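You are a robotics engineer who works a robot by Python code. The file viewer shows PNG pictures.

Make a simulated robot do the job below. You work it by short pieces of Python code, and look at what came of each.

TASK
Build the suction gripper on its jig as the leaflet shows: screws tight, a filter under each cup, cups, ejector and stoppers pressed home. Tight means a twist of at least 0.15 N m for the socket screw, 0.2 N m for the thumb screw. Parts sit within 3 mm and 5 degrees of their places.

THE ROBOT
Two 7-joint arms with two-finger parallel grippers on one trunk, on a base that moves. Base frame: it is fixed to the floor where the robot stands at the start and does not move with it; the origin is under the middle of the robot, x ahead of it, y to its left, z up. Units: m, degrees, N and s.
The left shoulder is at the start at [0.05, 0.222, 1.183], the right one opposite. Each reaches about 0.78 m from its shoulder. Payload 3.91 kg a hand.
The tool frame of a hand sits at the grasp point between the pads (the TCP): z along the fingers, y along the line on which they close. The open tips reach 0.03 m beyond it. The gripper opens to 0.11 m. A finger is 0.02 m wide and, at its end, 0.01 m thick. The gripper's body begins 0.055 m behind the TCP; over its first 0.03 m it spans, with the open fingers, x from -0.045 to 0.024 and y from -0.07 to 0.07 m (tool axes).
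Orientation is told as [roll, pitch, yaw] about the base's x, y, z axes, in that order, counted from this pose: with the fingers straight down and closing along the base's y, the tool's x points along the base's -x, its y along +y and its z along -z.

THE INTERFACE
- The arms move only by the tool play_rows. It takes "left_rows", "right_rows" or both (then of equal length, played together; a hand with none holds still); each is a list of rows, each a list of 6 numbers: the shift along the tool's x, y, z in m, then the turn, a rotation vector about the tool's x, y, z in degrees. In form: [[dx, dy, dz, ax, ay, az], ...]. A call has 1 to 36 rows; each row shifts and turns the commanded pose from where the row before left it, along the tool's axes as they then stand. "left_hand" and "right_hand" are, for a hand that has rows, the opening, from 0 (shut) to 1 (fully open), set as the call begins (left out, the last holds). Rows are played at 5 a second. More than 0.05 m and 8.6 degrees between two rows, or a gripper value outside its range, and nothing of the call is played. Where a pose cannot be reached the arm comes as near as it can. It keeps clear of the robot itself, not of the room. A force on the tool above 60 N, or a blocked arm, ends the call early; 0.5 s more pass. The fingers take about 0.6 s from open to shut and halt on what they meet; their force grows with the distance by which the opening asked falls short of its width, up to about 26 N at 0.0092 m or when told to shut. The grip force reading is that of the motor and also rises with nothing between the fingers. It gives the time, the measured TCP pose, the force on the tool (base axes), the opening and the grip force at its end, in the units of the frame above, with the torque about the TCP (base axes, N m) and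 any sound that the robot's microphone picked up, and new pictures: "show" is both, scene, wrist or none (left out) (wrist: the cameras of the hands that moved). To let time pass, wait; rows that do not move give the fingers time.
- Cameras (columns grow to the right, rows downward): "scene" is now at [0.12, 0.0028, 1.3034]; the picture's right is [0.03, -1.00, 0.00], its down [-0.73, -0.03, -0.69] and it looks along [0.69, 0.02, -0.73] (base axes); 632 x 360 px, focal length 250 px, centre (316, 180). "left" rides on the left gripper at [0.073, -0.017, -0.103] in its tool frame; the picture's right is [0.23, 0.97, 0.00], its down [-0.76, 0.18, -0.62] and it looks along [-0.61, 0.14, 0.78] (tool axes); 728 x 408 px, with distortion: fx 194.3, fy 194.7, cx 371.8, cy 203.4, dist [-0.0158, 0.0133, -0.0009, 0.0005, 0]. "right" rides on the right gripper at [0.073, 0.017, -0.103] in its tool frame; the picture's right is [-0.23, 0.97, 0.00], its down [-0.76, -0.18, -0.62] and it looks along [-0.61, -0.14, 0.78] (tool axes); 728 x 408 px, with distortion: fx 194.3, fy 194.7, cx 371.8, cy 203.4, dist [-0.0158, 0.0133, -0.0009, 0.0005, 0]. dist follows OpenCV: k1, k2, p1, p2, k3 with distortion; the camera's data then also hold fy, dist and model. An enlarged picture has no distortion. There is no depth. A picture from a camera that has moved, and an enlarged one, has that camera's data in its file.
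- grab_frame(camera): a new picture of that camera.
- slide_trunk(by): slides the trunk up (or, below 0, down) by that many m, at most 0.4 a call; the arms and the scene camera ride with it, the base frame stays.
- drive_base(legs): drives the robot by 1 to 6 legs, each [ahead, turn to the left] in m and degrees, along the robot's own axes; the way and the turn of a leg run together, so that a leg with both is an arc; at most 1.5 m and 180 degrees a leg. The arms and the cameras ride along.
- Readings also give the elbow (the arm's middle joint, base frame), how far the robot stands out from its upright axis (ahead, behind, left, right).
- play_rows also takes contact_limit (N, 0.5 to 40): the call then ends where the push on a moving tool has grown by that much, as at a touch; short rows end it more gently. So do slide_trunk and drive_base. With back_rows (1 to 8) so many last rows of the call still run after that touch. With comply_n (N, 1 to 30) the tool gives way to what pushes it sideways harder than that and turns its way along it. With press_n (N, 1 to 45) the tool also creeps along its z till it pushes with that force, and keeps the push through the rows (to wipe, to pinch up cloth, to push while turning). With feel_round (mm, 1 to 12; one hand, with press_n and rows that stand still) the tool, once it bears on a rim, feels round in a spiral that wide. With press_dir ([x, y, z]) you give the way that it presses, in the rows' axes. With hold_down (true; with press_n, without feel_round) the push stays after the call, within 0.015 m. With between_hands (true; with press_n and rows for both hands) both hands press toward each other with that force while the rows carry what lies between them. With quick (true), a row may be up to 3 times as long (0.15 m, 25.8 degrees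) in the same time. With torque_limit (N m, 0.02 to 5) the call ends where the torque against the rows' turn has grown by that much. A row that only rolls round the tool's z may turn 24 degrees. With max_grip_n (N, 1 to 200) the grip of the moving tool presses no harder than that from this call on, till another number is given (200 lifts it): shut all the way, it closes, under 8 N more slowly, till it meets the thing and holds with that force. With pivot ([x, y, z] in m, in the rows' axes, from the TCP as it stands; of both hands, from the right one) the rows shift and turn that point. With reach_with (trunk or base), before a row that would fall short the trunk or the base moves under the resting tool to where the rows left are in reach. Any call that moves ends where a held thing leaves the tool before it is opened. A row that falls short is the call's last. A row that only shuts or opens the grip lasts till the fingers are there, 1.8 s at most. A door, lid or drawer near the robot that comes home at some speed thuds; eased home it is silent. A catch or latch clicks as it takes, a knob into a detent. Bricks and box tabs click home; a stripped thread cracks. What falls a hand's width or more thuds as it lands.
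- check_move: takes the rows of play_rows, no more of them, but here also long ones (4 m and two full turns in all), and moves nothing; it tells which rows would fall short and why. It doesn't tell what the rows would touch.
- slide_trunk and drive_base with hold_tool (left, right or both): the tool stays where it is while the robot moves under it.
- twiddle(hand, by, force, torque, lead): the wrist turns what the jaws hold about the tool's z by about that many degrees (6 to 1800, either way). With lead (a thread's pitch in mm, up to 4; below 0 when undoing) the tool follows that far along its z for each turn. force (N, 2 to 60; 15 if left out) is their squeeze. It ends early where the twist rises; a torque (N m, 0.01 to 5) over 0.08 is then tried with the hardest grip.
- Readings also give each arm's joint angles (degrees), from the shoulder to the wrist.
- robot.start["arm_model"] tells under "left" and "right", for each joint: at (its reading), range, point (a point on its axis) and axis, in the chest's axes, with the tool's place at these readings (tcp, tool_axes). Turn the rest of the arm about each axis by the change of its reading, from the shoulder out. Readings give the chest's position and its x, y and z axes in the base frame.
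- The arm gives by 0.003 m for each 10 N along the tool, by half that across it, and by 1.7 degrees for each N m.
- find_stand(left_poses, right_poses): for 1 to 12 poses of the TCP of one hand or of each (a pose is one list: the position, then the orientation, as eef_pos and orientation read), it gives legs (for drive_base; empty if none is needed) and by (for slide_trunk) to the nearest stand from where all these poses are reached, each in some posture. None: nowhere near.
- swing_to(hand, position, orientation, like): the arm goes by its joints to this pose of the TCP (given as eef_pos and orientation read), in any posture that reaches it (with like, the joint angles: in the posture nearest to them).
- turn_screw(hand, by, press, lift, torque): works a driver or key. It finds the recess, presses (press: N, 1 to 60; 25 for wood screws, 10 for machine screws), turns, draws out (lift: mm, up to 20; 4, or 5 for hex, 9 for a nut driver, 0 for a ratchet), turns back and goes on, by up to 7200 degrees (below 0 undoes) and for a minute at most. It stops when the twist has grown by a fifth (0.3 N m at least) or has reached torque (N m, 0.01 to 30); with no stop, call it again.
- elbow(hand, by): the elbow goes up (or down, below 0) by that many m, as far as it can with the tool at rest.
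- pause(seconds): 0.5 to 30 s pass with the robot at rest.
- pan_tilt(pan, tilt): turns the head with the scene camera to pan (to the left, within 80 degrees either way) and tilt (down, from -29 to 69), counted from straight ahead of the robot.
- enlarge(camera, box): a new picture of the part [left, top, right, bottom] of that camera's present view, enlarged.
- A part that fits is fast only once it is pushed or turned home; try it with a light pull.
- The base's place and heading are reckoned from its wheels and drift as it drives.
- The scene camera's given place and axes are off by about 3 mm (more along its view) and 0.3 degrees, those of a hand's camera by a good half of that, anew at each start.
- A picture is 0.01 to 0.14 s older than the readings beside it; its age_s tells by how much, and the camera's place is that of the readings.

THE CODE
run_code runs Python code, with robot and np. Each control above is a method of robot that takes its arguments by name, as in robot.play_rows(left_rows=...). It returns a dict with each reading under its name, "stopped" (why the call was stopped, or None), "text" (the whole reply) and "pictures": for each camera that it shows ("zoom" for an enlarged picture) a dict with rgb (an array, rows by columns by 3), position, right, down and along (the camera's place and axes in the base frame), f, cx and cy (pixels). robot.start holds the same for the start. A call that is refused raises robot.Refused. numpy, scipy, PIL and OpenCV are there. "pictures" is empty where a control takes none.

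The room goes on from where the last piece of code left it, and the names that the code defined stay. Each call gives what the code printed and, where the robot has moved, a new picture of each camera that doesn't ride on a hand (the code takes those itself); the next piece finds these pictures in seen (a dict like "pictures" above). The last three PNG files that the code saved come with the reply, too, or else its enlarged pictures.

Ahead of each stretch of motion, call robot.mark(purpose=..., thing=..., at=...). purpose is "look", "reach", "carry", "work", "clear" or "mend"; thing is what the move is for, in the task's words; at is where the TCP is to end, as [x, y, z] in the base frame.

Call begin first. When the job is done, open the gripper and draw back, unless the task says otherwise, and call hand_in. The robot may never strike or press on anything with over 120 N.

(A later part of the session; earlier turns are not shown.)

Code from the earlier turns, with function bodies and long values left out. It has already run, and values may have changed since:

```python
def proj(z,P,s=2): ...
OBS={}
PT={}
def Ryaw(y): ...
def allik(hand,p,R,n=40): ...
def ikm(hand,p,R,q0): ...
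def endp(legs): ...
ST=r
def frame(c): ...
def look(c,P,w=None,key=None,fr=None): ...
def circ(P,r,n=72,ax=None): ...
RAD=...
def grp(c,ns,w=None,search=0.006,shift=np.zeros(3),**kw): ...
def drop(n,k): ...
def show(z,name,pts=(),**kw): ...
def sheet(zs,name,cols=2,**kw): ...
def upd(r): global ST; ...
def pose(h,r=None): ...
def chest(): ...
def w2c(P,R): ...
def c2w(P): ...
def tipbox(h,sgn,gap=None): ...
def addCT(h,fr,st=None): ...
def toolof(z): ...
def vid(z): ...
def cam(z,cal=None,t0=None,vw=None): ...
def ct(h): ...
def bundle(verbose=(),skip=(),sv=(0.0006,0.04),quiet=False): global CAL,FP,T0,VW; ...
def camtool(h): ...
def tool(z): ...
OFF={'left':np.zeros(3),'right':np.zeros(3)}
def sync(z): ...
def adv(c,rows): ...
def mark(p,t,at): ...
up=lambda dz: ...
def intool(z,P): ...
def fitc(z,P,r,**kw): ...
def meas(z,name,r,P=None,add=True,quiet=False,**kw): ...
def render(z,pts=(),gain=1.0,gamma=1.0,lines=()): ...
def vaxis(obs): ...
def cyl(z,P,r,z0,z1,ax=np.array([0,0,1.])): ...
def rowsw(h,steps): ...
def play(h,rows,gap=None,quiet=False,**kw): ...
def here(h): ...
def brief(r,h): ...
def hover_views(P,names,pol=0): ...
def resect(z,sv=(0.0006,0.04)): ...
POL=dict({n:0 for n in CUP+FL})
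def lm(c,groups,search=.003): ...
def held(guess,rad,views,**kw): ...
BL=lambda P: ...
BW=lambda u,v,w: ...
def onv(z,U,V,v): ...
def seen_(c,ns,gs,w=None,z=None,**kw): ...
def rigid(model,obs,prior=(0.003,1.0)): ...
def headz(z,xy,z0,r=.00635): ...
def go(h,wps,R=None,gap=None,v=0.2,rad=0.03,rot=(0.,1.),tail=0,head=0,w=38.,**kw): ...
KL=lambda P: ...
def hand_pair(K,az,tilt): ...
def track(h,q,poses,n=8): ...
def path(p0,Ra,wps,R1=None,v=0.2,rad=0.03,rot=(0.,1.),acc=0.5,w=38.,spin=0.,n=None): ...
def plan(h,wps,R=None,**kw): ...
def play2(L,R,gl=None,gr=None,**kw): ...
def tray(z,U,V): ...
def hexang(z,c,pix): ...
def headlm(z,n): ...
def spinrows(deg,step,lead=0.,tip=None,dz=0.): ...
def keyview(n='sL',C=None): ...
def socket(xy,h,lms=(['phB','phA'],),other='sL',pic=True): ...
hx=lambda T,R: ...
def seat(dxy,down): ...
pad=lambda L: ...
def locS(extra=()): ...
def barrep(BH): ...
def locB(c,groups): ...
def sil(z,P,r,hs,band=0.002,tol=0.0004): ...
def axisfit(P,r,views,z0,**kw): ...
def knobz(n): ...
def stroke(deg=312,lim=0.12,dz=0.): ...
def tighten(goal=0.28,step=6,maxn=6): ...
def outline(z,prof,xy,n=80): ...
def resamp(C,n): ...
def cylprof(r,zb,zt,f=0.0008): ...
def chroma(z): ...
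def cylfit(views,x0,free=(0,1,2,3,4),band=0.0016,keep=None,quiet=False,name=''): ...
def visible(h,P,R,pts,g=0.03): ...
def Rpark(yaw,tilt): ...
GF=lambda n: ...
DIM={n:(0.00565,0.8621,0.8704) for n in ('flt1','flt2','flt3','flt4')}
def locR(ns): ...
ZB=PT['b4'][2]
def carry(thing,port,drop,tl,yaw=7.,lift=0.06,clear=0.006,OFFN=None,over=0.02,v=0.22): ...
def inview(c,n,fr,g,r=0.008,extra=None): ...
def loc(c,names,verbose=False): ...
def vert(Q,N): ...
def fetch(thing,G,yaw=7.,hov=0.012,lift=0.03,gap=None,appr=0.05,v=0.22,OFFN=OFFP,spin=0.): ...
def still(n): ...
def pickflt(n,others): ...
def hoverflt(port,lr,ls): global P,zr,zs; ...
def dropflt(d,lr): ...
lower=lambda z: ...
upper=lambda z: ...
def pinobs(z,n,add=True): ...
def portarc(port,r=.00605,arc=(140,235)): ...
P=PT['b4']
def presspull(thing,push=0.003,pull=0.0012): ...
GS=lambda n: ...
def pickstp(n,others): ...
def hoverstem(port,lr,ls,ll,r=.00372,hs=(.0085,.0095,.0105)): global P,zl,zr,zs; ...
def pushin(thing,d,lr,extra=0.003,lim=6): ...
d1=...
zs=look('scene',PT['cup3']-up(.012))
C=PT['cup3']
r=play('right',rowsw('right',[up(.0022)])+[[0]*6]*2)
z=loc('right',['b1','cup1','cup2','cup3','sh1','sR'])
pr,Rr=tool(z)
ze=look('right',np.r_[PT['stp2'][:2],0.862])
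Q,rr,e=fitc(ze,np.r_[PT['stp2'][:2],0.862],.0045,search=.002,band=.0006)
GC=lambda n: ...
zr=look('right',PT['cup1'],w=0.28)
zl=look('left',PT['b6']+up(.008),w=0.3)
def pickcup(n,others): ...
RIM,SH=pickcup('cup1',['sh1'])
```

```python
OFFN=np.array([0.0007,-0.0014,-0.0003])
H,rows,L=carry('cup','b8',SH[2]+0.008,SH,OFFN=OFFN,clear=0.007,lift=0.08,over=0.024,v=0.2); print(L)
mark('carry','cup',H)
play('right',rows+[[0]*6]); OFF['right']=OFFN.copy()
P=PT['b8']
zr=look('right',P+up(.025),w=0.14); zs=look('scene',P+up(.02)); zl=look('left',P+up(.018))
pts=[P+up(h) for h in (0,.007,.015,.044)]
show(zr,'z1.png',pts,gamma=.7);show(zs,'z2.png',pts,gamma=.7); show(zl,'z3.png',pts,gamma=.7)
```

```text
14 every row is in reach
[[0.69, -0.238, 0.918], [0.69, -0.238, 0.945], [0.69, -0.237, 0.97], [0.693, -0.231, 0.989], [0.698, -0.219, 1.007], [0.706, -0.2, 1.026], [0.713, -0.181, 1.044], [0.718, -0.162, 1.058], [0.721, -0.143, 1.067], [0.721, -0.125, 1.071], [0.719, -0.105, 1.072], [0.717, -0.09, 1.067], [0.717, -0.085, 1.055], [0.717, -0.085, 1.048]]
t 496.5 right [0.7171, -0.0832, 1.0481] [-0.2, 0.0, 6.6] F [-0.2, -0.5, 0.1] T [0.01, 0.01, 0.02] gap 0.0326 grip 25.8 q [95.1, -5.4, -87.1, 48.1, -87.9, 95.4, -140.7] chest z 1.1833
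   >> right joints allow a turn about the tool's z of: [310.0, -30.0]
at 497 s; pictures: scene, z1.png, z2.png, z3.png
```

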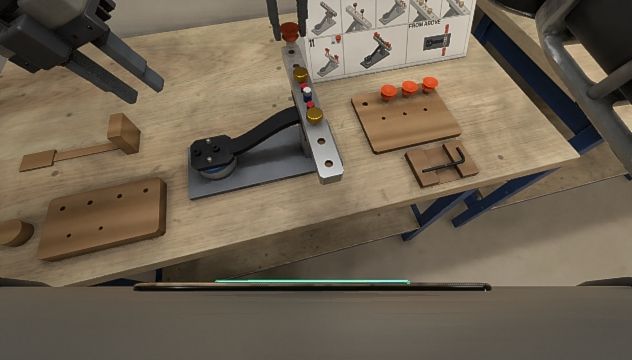

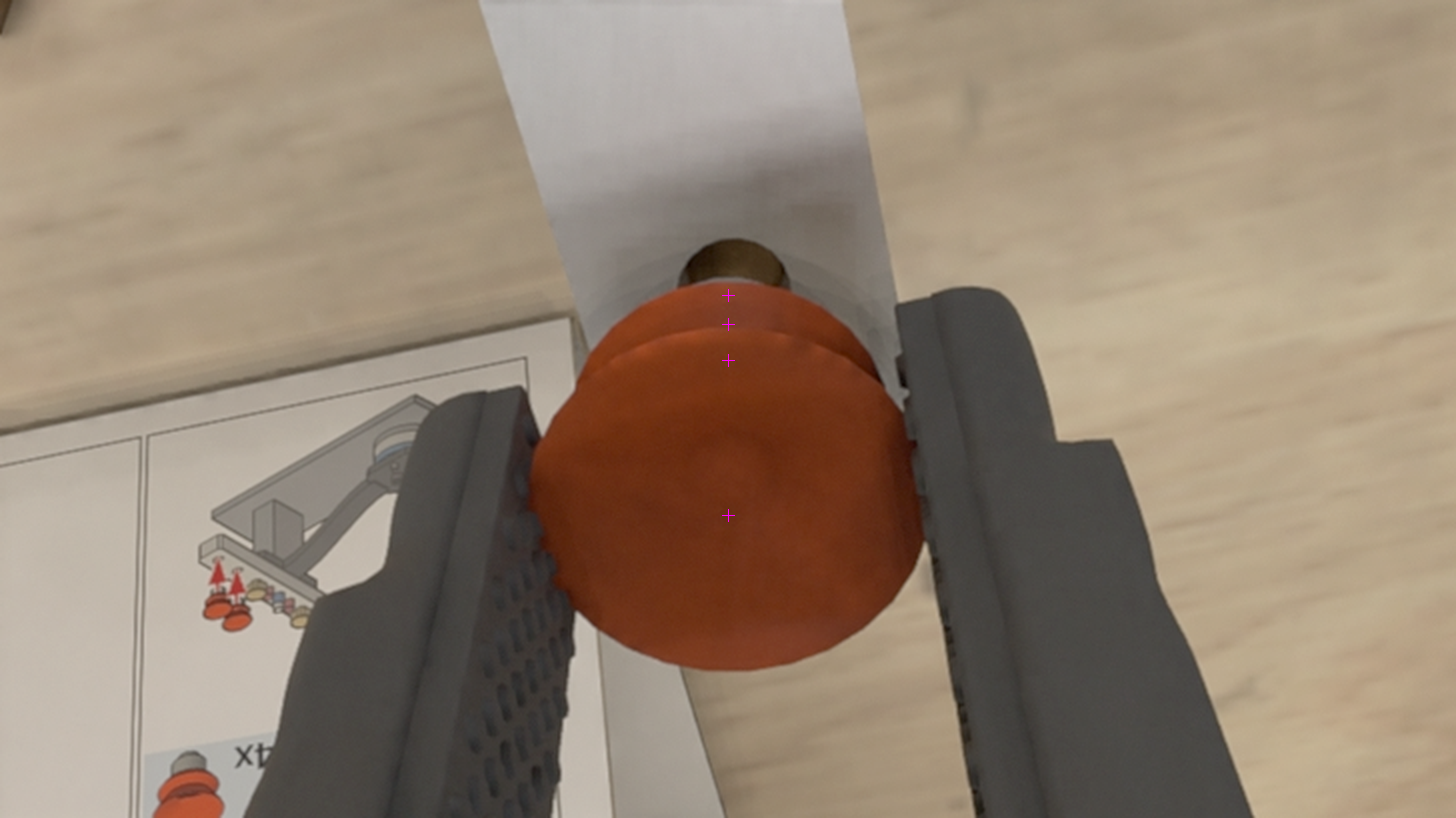

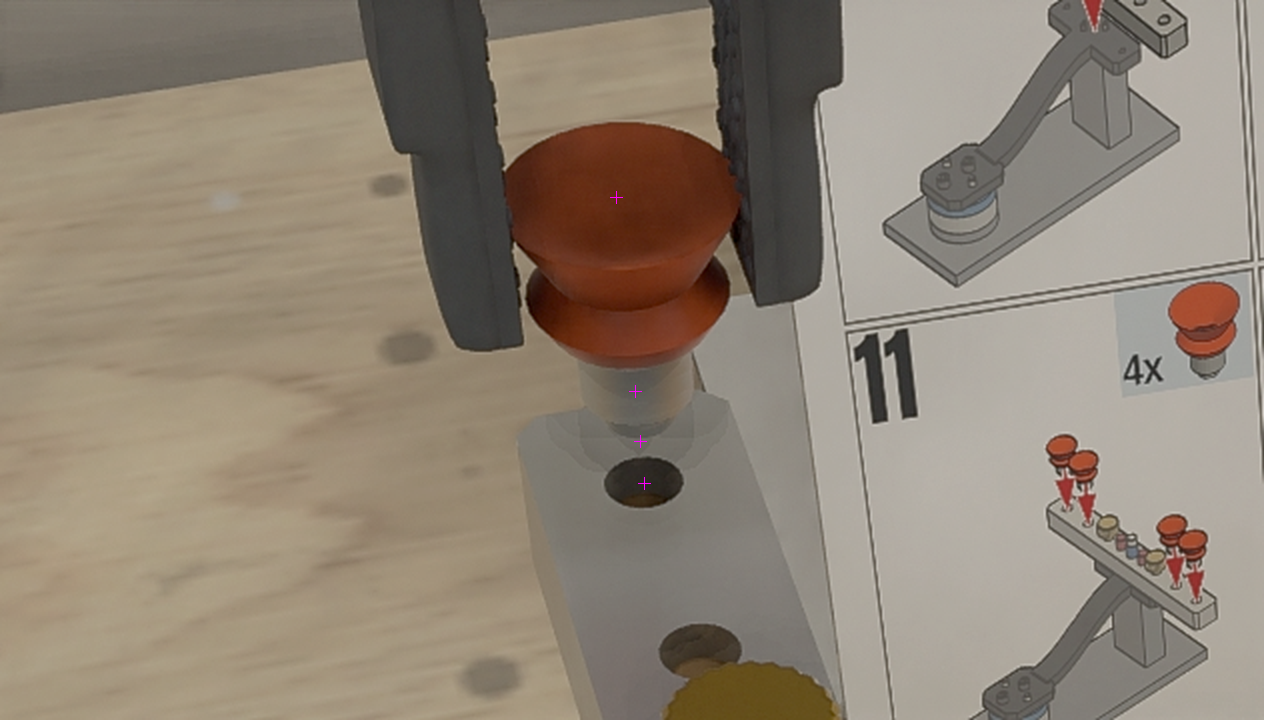

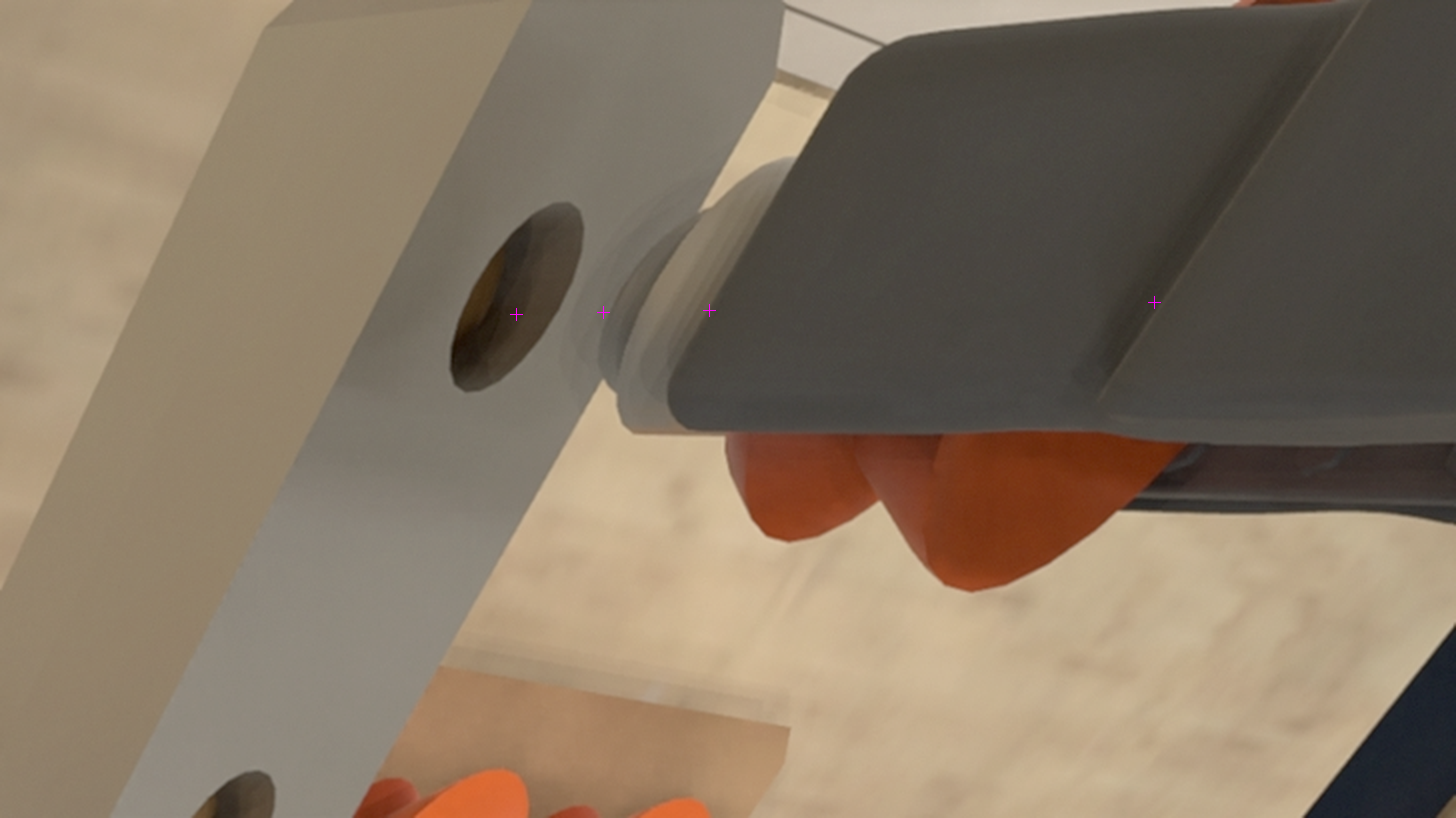

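```python
def hovercup(port,lr,ls,ll,useS=True,rc=None):
    global P,zr,zs,zl
    P=PT[port]; z=loc('right',lr); sync(z); loc('scene',ls); loc('left',ll)
    zr=look('right',P+up(.035),w=0.11); zs=look('scene',P+up(.02)); zl=look('left',P+up(.018))
    pr,Rr=tool(z); S=pr+Rr@SH; d1=S-P; Rm=pr+Rr@RIM; print('by hand camera: shoulder - hole',(d1*1000).round(2))
    Q,rr,e=fitc(zr,Rm,.0175,pol=0,search=.002,band=.0006); print('rim moved in hand',((Q-Rm)*1000).round(2),round(rr*1000,2),round(e,2))
    def low(z,lim):
        d=proj(z,S-up(.01))-proj(z,S); d/=np.linalg.norm(d); return lambda Q,N:(N@d>-0.1)&(N@d<lim)
    V=[zl]+([zs] if useS else [])
    x=cylfit(V,[*S[:2],rc or .0086,S[2],S[2]+.008],free=(0,1,2,3) if rc is None else ((0,1,3) if useS else (0,1)),band=.0012,keep=[low(v,0.97) for v in V],name='collar'); d2=np.r_[x[:2],x[3]]-P; print('collar - hole',(d2*1000).round(2))
    pts=[P+up(h) for h in (0,d1[2],d1[2]+.029)]
    show(zr,'z1.png',pts,gamma=.7);show(zs,'z2.png',pts,gamma=.7); show(zl,'z3.png',pts,gamma=.7); return d1,d2
d1,d2=hovercup('b8',['b7','cup2','cup3','cup4','sh1','eh'],['b0','b1','b8','cup2','cup4','sR'],['b0','b1','b7','b8','sR'])
```

```text
resect r633 6 pts, max res 1.1 [-0.5   0.1   0.95]
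   right {'b7': [-0.1, 0.08], 'cup2': [-0.02, 0.12], 'cup3': [0.04, -0.06], 'cup4': [-0.02, -0.03], 'sh1': [0.1, -0.14], 'eh': [0.02, -0.04]}
tool [ 0.7173 -0.0835  1.0479] [-0.17  0.13  6.75] off mm [ 0.42 -1.5  -0.02] cmd ori [-0.  0.  7.]
resect s639 6 pts, max res 1.0 [-0.3   0.1  -0.09]
   scene {'b0': [0.0, -0.06], 'b1': [0.02, -0.03], 'b8': [0.25, 0.14], 'cup2': [-0.07, 0.07], 'cup4': [-0.1, 0.05], 'sR': [-0.09, -0.1]}
resect l644 5 pts, max res 1.3 [0.43 0.41 0.61]
   left {'b0': [-0.13, -0.03], 'b1': [0.03, 0.06], 'b7': [0.05, 0.14], 'b8': [0.05, 0.12], 'sR': [-0.15, -0.16]}
by hand camera: shoulder - hole [-0.37 -0.25 15.28]
rim moved in hand [0.02 0.01 0.  ] 17.43 0.03
collar xy [ 0.717  -0.0836] d mm [ 0.16 -0.09] r 8.47 zb 1.0019 zt 1.0103 e 0.04
collar - hole [-0.21 -0.34 14.9 ]
at 497 s; pictures: z1.png, z2.png, z3.png
```

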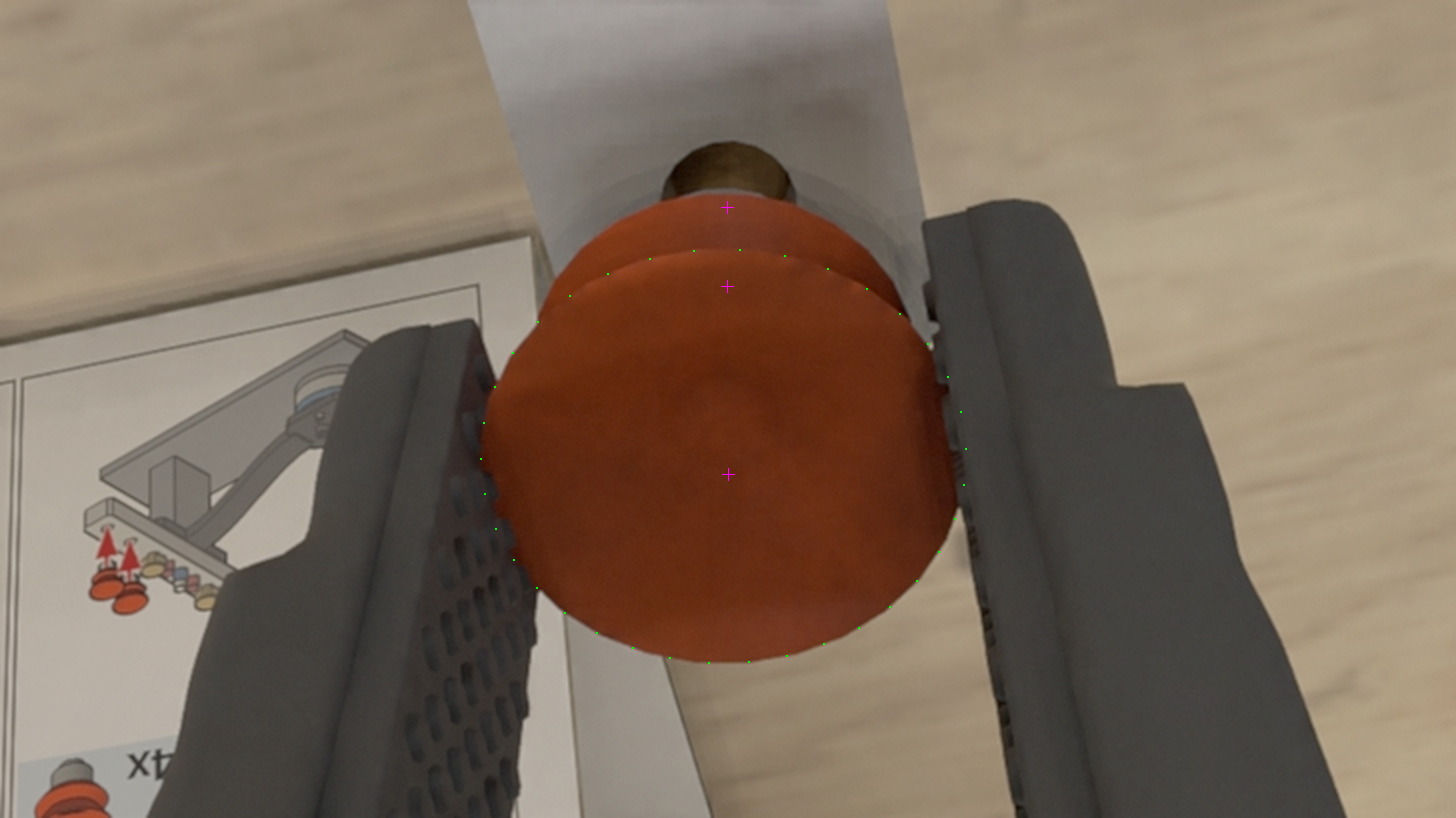

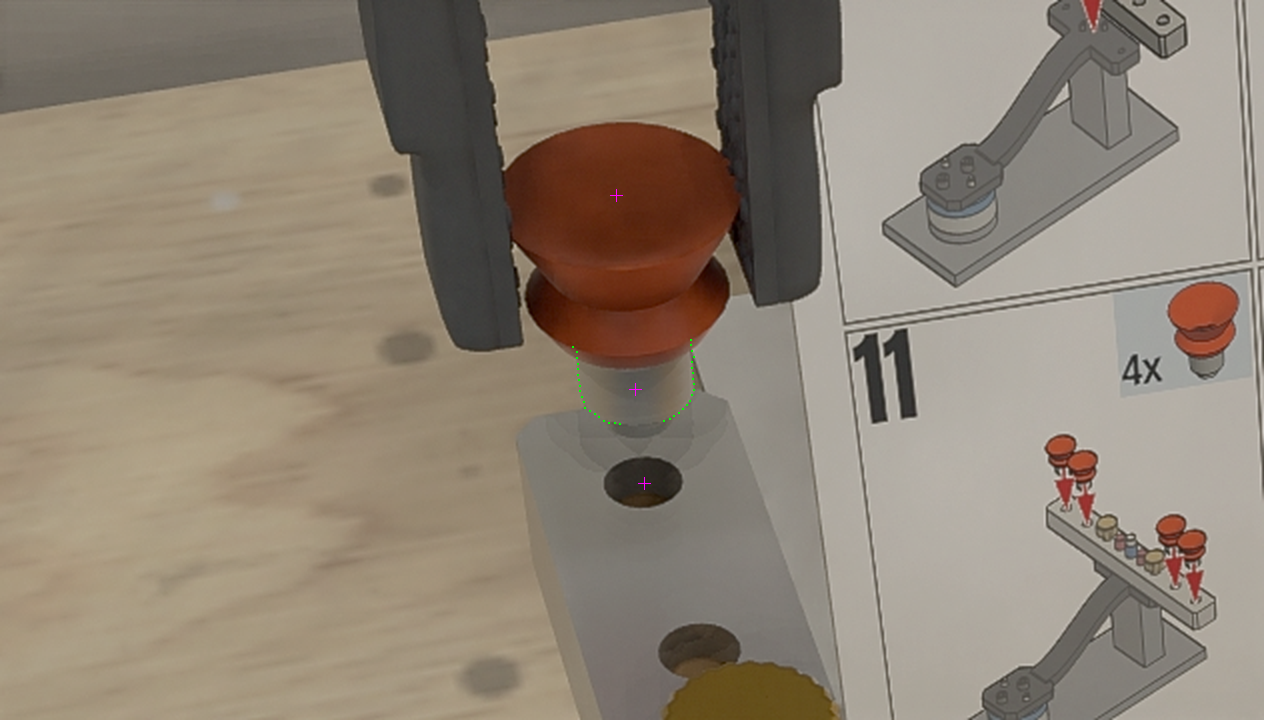

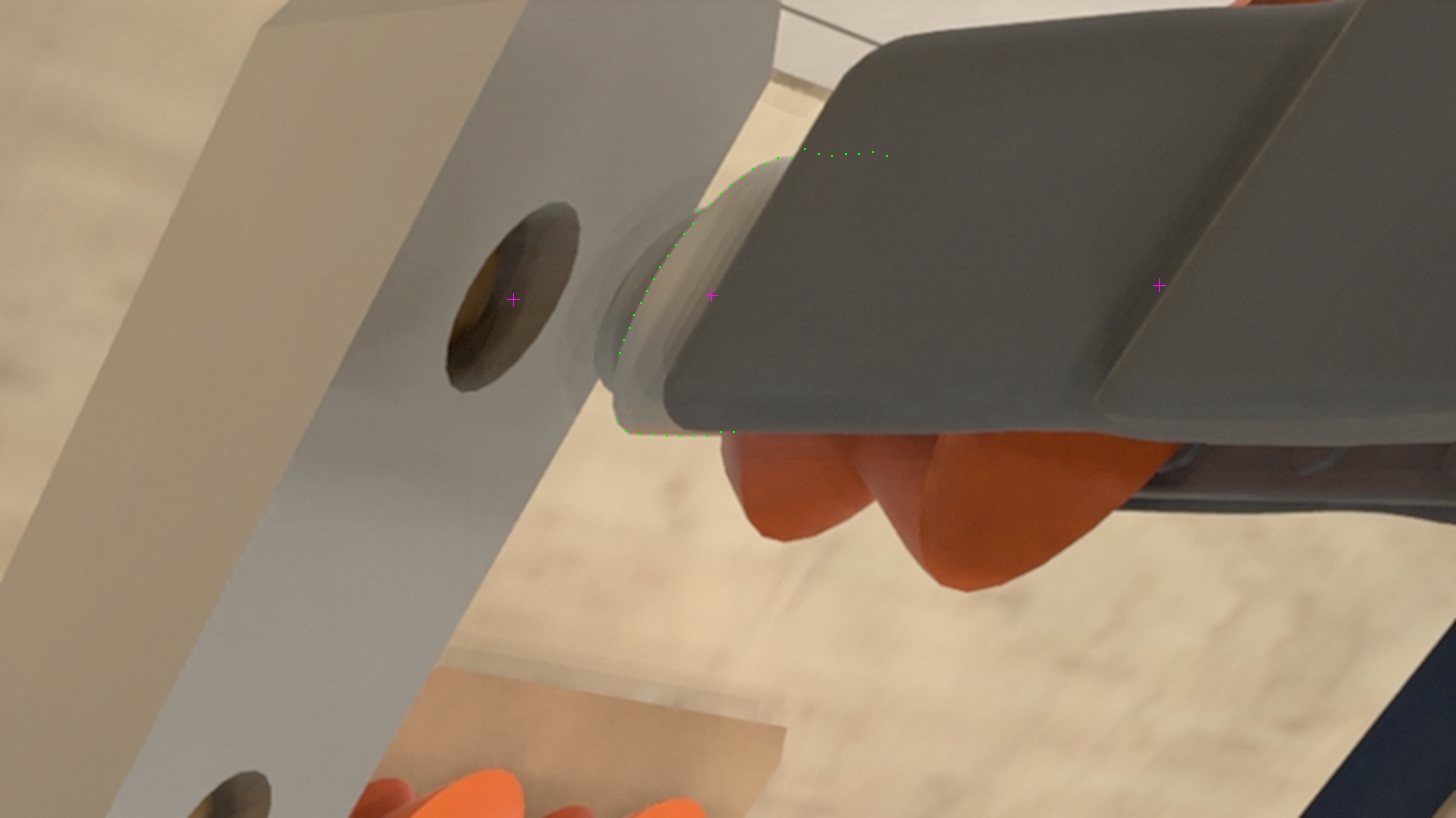

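```python
r,e=pushin('cup',np.array([-.0003,-.0004,0.0151]),['b7','cup2','cup3','cup4','sh1','eh'],extra=0.003,lim=7)
zs=look('scene',P+up(.012)); show(zs,'z2.png',[P,P+up(.029)],gamma=.7); zl=look('left',P+up(.012)); show(zl,'z3.png',[P,P+up(.029)],gamma=.7)
```

```text
t 498.3 right [0.7177, -0.0847, 1.0324] [-0.2, 0.0, 6.6] F [-0.4, 0.2, 6.3] T [-0.07, -0.02, 0.03] gap 0.0326 grip 26.2 q [93.6, -5.3, -87.9, 48.5, -88.6, 93.9, -140.5] chest z 1.1834
   >> right joints allow a turn about the tool's z of: [310.0, -30.0] | heard: snap
resect r653 6 pts, max res 1.1 [-0.7  -1.45 -0.44]
   right {'b7': [-0.03, 0.06], 'cup2': [0.03, 0.13], 'cup3': [-0.02, 0.04], 'cup4': [-0.07, 0.04], 'sh1': [0.06, -0.17], 'eh': [0.05, -0.11]}
tool [ 0.7179 -0.083   1.032 ] [-0.27  0.16  6.69] off mm [ 0.69 -1.44  2.2 ] cmd ori [-0.  0.  7.]
shoulder - hole [ 0.19  0.13 -0.6 ]
at 498 s; pictures: scene, z2.png, z3.png
```

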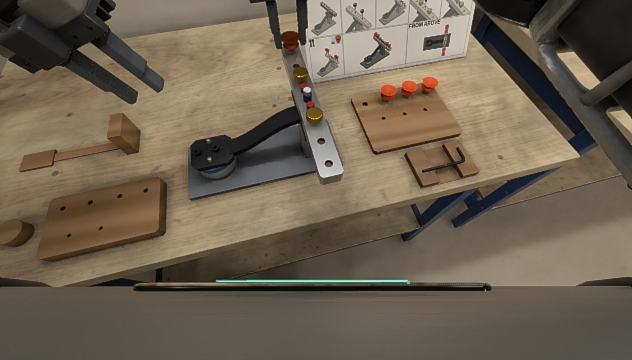

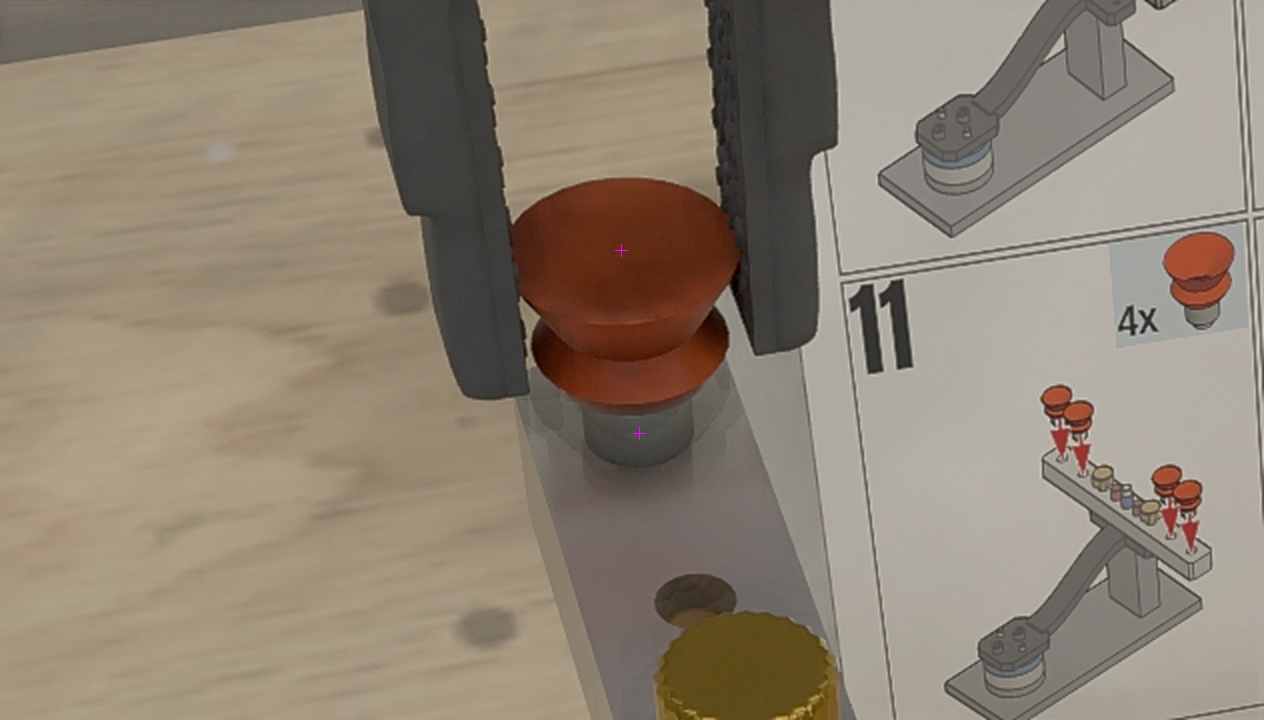

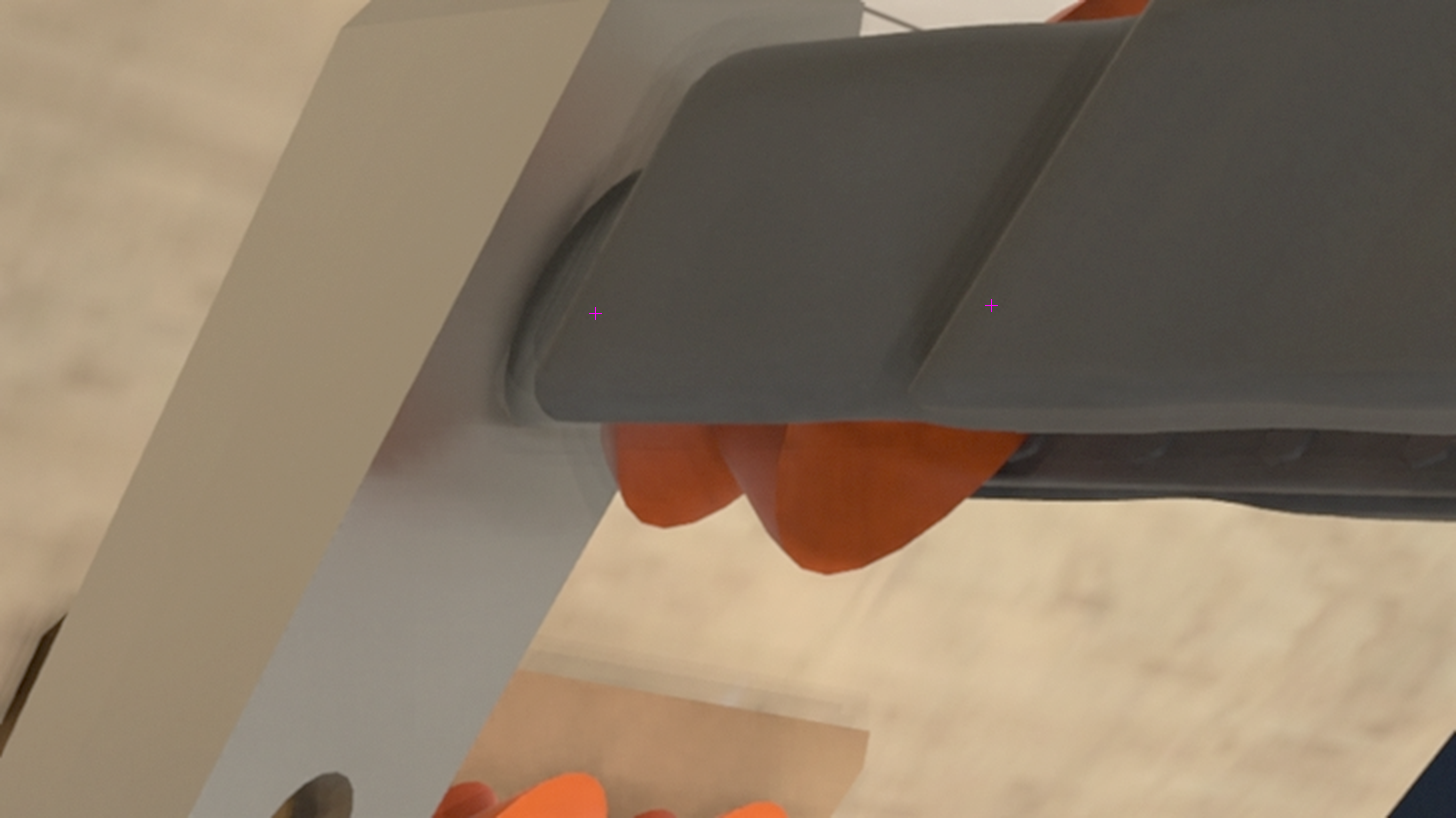

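```python
def pulltest(thing):
    F=ST['right_wrist_force'][2]; d=(F+3.6)/2.3/1000; z0=ST['right_eef_pos'][2]
    mark('work',thing,here('right'))
    r=play('right',rowsw('right',[up(d*.6),up(d*.4)])+[[0]*6]*2,quiet=True)
    print('pull %.1f mm: F'%(d*1000),r['right_wrist_force'],'rose %.1f mm'%((r['right_eef_pos'][2]-z0)*1000),[l for l in r['text'].split('\n') if 'heard' in l or 'stopped' in l])
    OFF['right'][2]=-0.0005
    return r['right_wrist_force'][2]<-2
def stillcup(n):
    z=look('scene',PT[n]); Q,rr,e=fitc(z,PT[n],.0175,pol=0,search=.003,band=.0006); print(n,((Q-PT[n])*1000).round(2)); assert np.linalg.norm(Q-PT[n])<0.0015
def nextcup(n):
    stillcup(n)
    mark('clear','cup',here('right')+up(.035))
    play('right',[[0]*6],gap=0.048,quiet=True)
    fetch('cup',GC(n),hov=0.022,lift=0.04,OFFN=np.array([-0.0003,-0.002,-0.0006]),appr=0.04,yaw=-50.)
    zr=look('right',PT[n],w=0.28); show(zr,'z2.png',[PT[k] for k in 'cup2 cup3 cup4 sh1 eh sh2'.split()],gamma=.8)
assert pulltest('cup')
nextcup('cup2')
zs=look('scene',P+up(.012)); show(zs,'z1.png',[P,P+up(.029)],gamma=.7); zl=look('left',P+up(.012)); show(zl,'z3.png',[P,P+up(.029)],gamma=.7)
```

```text
pull 4.3 mm: F [-0.6, -0.1, -2.8] rose 0.0 mm []
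cup2 [0.07 0.06 0.  ]
14 every row is in reach
t 503.0 right [0.6947, -0.2867, 0.9279] [0.1, 0.2, -50.1] F [0.8, -0.8, -0.5] T [-0.01, -0.02, 0.0] gap 0.0473 grip 0.1 q [84.0, 29.1, -93.1, 74.0, -93.3, 82.7, -92.4] chest z 1.1842
   >> right joints allow a turn about the tool's z of: [260.0, -80.0]
at 503 s; pictures: scene, z2.png, z1.png, z3.png
```

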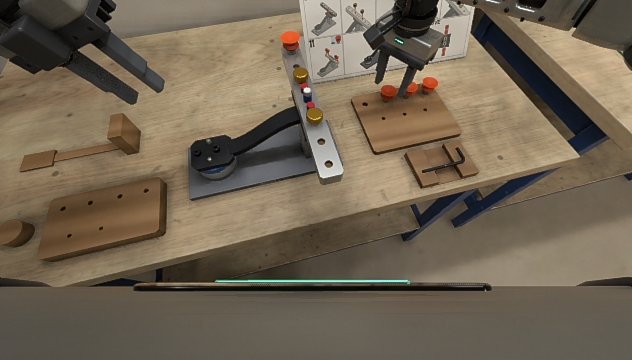

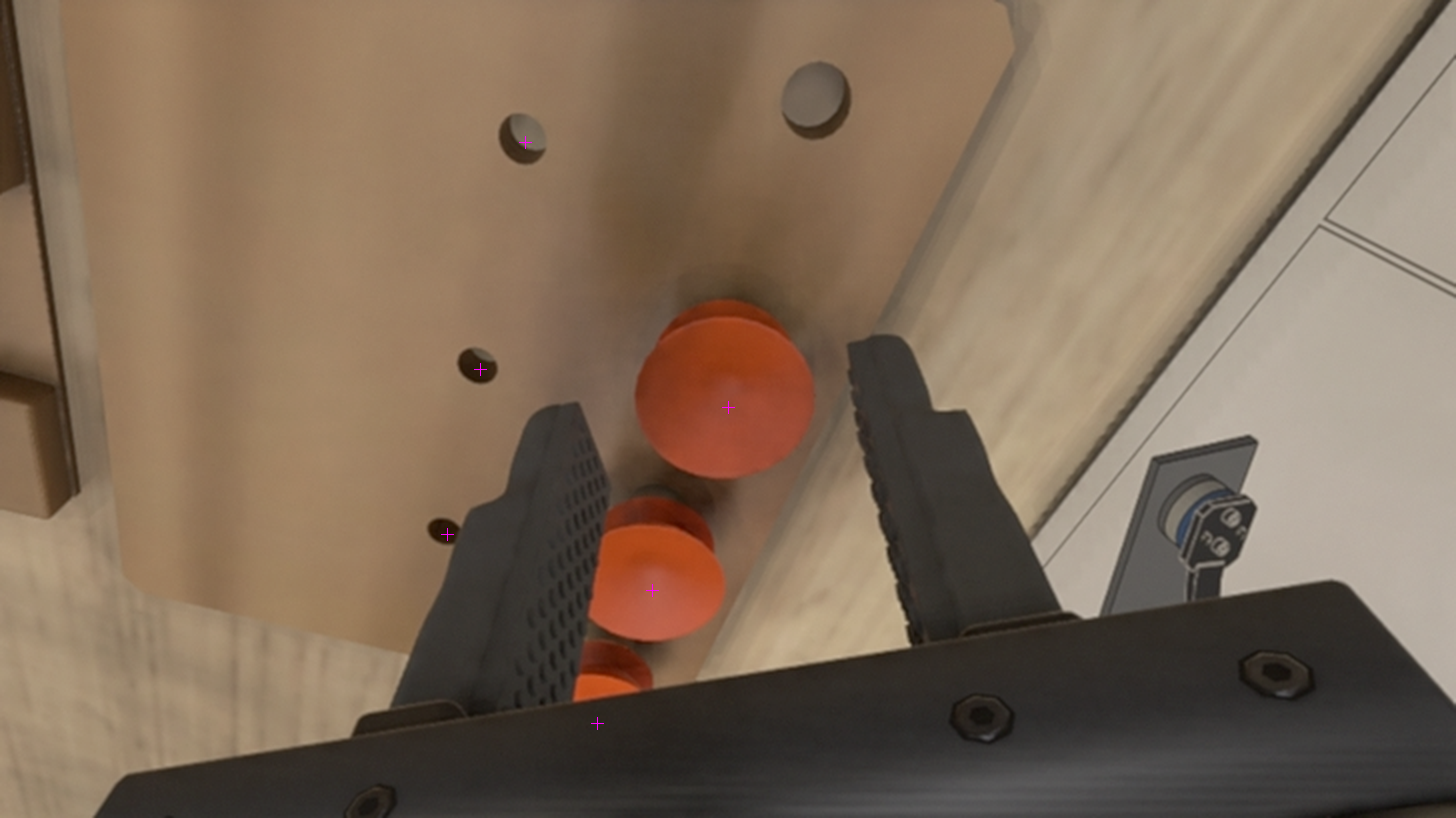

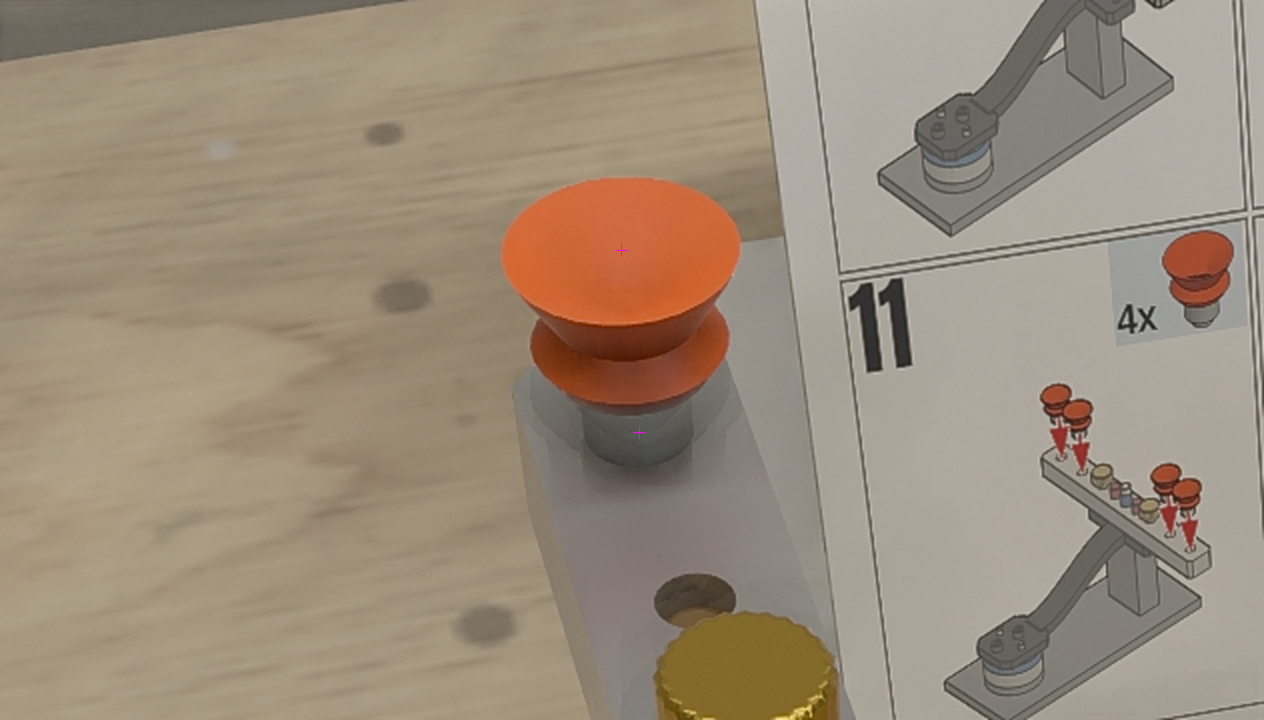

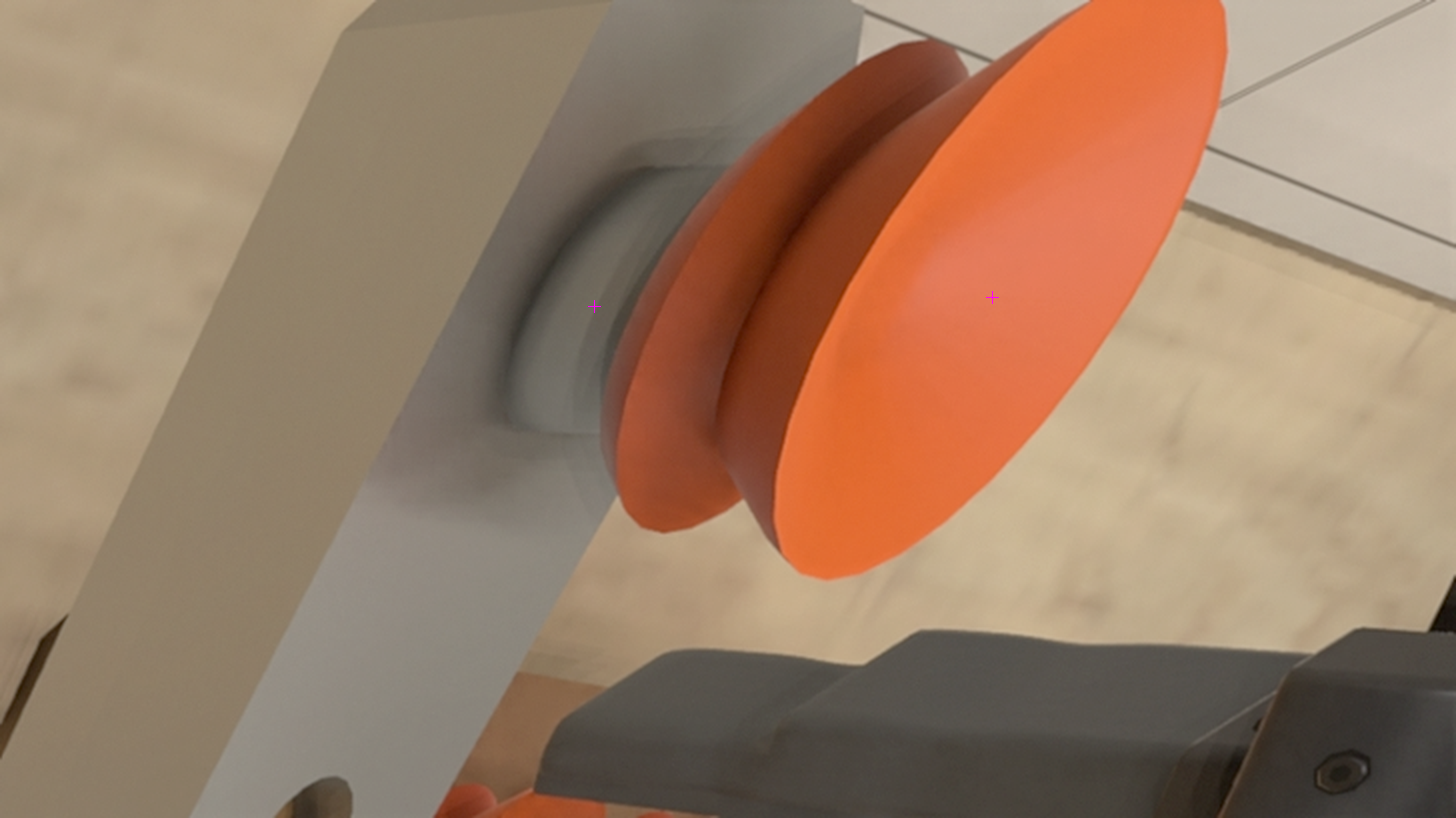

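```python
for n,b in (('stF','b5'),('stN','b3')): PT[n]=PT[b]+up(.0055); DIM[n]=(.0063,ZB-.0005,ZB+.0115); OBS[n]=[]
POL.update({'eh':0,'sh1':0,'sh2':0})
RIM,SH=pickcup('cup2',['sh1','eh'])
assert 0.031<ST['right_finger_gap']<0.0345
OFFN=np.array([0.0003,-0.0015,-0.0003])
H,rows,L=carry('cup','b7',SH[2]+0.005,SH,OFFN=OFFN,clear=0.009,lift=0.08,over=0.026,v=0.2); print(L)
mark('carry','cup',H)
play('right',rows+[[0]*6]); OFF['right']=OFFN.copy()
d1,d2=hovercup('b7',['stF','cup3','cup4','sh1','eh','sh2'],['b0','b1','cup3','cup4','eh','sR'],['b0','b1','b7','sR'],rc=.0085)
```

```text
resect r662 3 pts, max res 0.8 [ 0.8   0.92 -0.38]
   right {'cup2': [-0.03, 0.03], 'sh1': [0.05, -0.07], 'eh': [-0.06, 0.07]}
tool [ 0.6949 -0.2871  0.9286] [  0.07   0.11 -50.08] off mm [-1.16 -1.64 -1.06] cmd ori [ -0.  -0. -50.]
t 504.9 right [0.6961, -0.2873, 0.9079] [0.1, 0.1, -49.8] F [0.1, 0.6, -0.7] T [-0.02, 0.01, 0.01] gap 0.0324 grip 25.9 q [81.9, 28.4, -93.7, 72.2, -94.4, 80.5, -93.3] chest z 1.1842
   >> right joints allow a turn about the tool's z of: [260.0, -70.0]
resect r664 2 pts, max res 0.7 [ 0.2   0.96 -0.2 ]
   right {'sh1': [0.01, -0.04], 'eh': [-0.03, 0.09]}
tool [ 0.6965 -0.2879  0.9068] [  0.13   0.19 -49.93] off mm [-0.41 -2.   -1.35] cmd ori [ -0.  -0. -50.]
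rim [0.22 0.4  0.  ] 0.017418346336207285 0.026968008827546304
rim in tool [ 0.87  0.06 15.71] shoulder [ 0.78 -0.01 44.78]
14 every row is in reach
[[0.697, -0.288, 0.918], [0.697, -0.288, 0.945], [0.696, -0.287, 0.969], [0.696, -0.279, 0.987], [0.695, -0.264, 1.002], [0.693, -0.239, 1.018], [0.69, -0.212, 1.036], [0.688, -0.184, 1.052], [0.685, -0.157, 1.064], [0.683, -0.133, 1.07], [0.68, -0.11, 1.071], [0.678, -0.094, 1.065], [0.678, -0.089, 1.052], [0.678, -0.089, 1.045]]
t 508.0 right [0.6769, -0.0882, 1.0442] [-0.1, 0.3, 6.7] F [-0.1, 0.9, -0.1] T [-0.02, -0.04, 0.02] gap 0.0324 grip 25.9 q [94.6, 2.3, -87.0, 65.9, -86.8, 94.9, -130.5] chest z 1.1842
   >> right joints allow a turn about the tool's z of: [300.0, -40.0]
resect r672 6 pts, max res 0.5 [ 0.25 -0.06 -0.29]
   right {'stF': [-0.01, -0.01], 'cup3': [-0.0, 0.08], 'cup4': [-0.02, 0.08], 'sh1': [0.06, -0.04], 'eh': [-0.04, -0.05], 'sh2': [0.02, -0.06]}
tool [ 0.6782 -0.0876  1.0448] [0.01 0.38 6.74] off mm [ 0.2  -1.08 -1.26] cmd ori [-0.  0.  7.]
resect s678 6 pts, max res 0.4 [-0.21  0.04 -0.2 ]
   scene {'b0': [-0.01, -0.04], 'b1': [0.03, -0.01], 'cup3': [-0.0, 0.04], 'cup4': [-0.06, 0.03], 'eh': [0.09, -0.01], 'sR': [-0.05, 0.0]}
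resect l682 10 pts, max res 0.9 [0.35 0.44 0.46]
   left {'b0': [-0.16, -0.09], 'b1': [-0.03, 0.01], 'b7': [0.04, 0.11], 'sR': [-0.07, -0.04]}
by hand camera: shoulder - hole [-0.4   0.41 13.04]
rim moved in hand [-0.04  0.    0.  ] 17.35 0.03
collar xy [ 0.6775 -0.0878] d mm [ 0.38 -0.09] r 8.50 zb 0.9994 zt 1.0080 e 0.05
collar - hole [-0.02  0.32 12.43]
at 508 s; pictures: scene, z1.png, z2.png, z3.png
```

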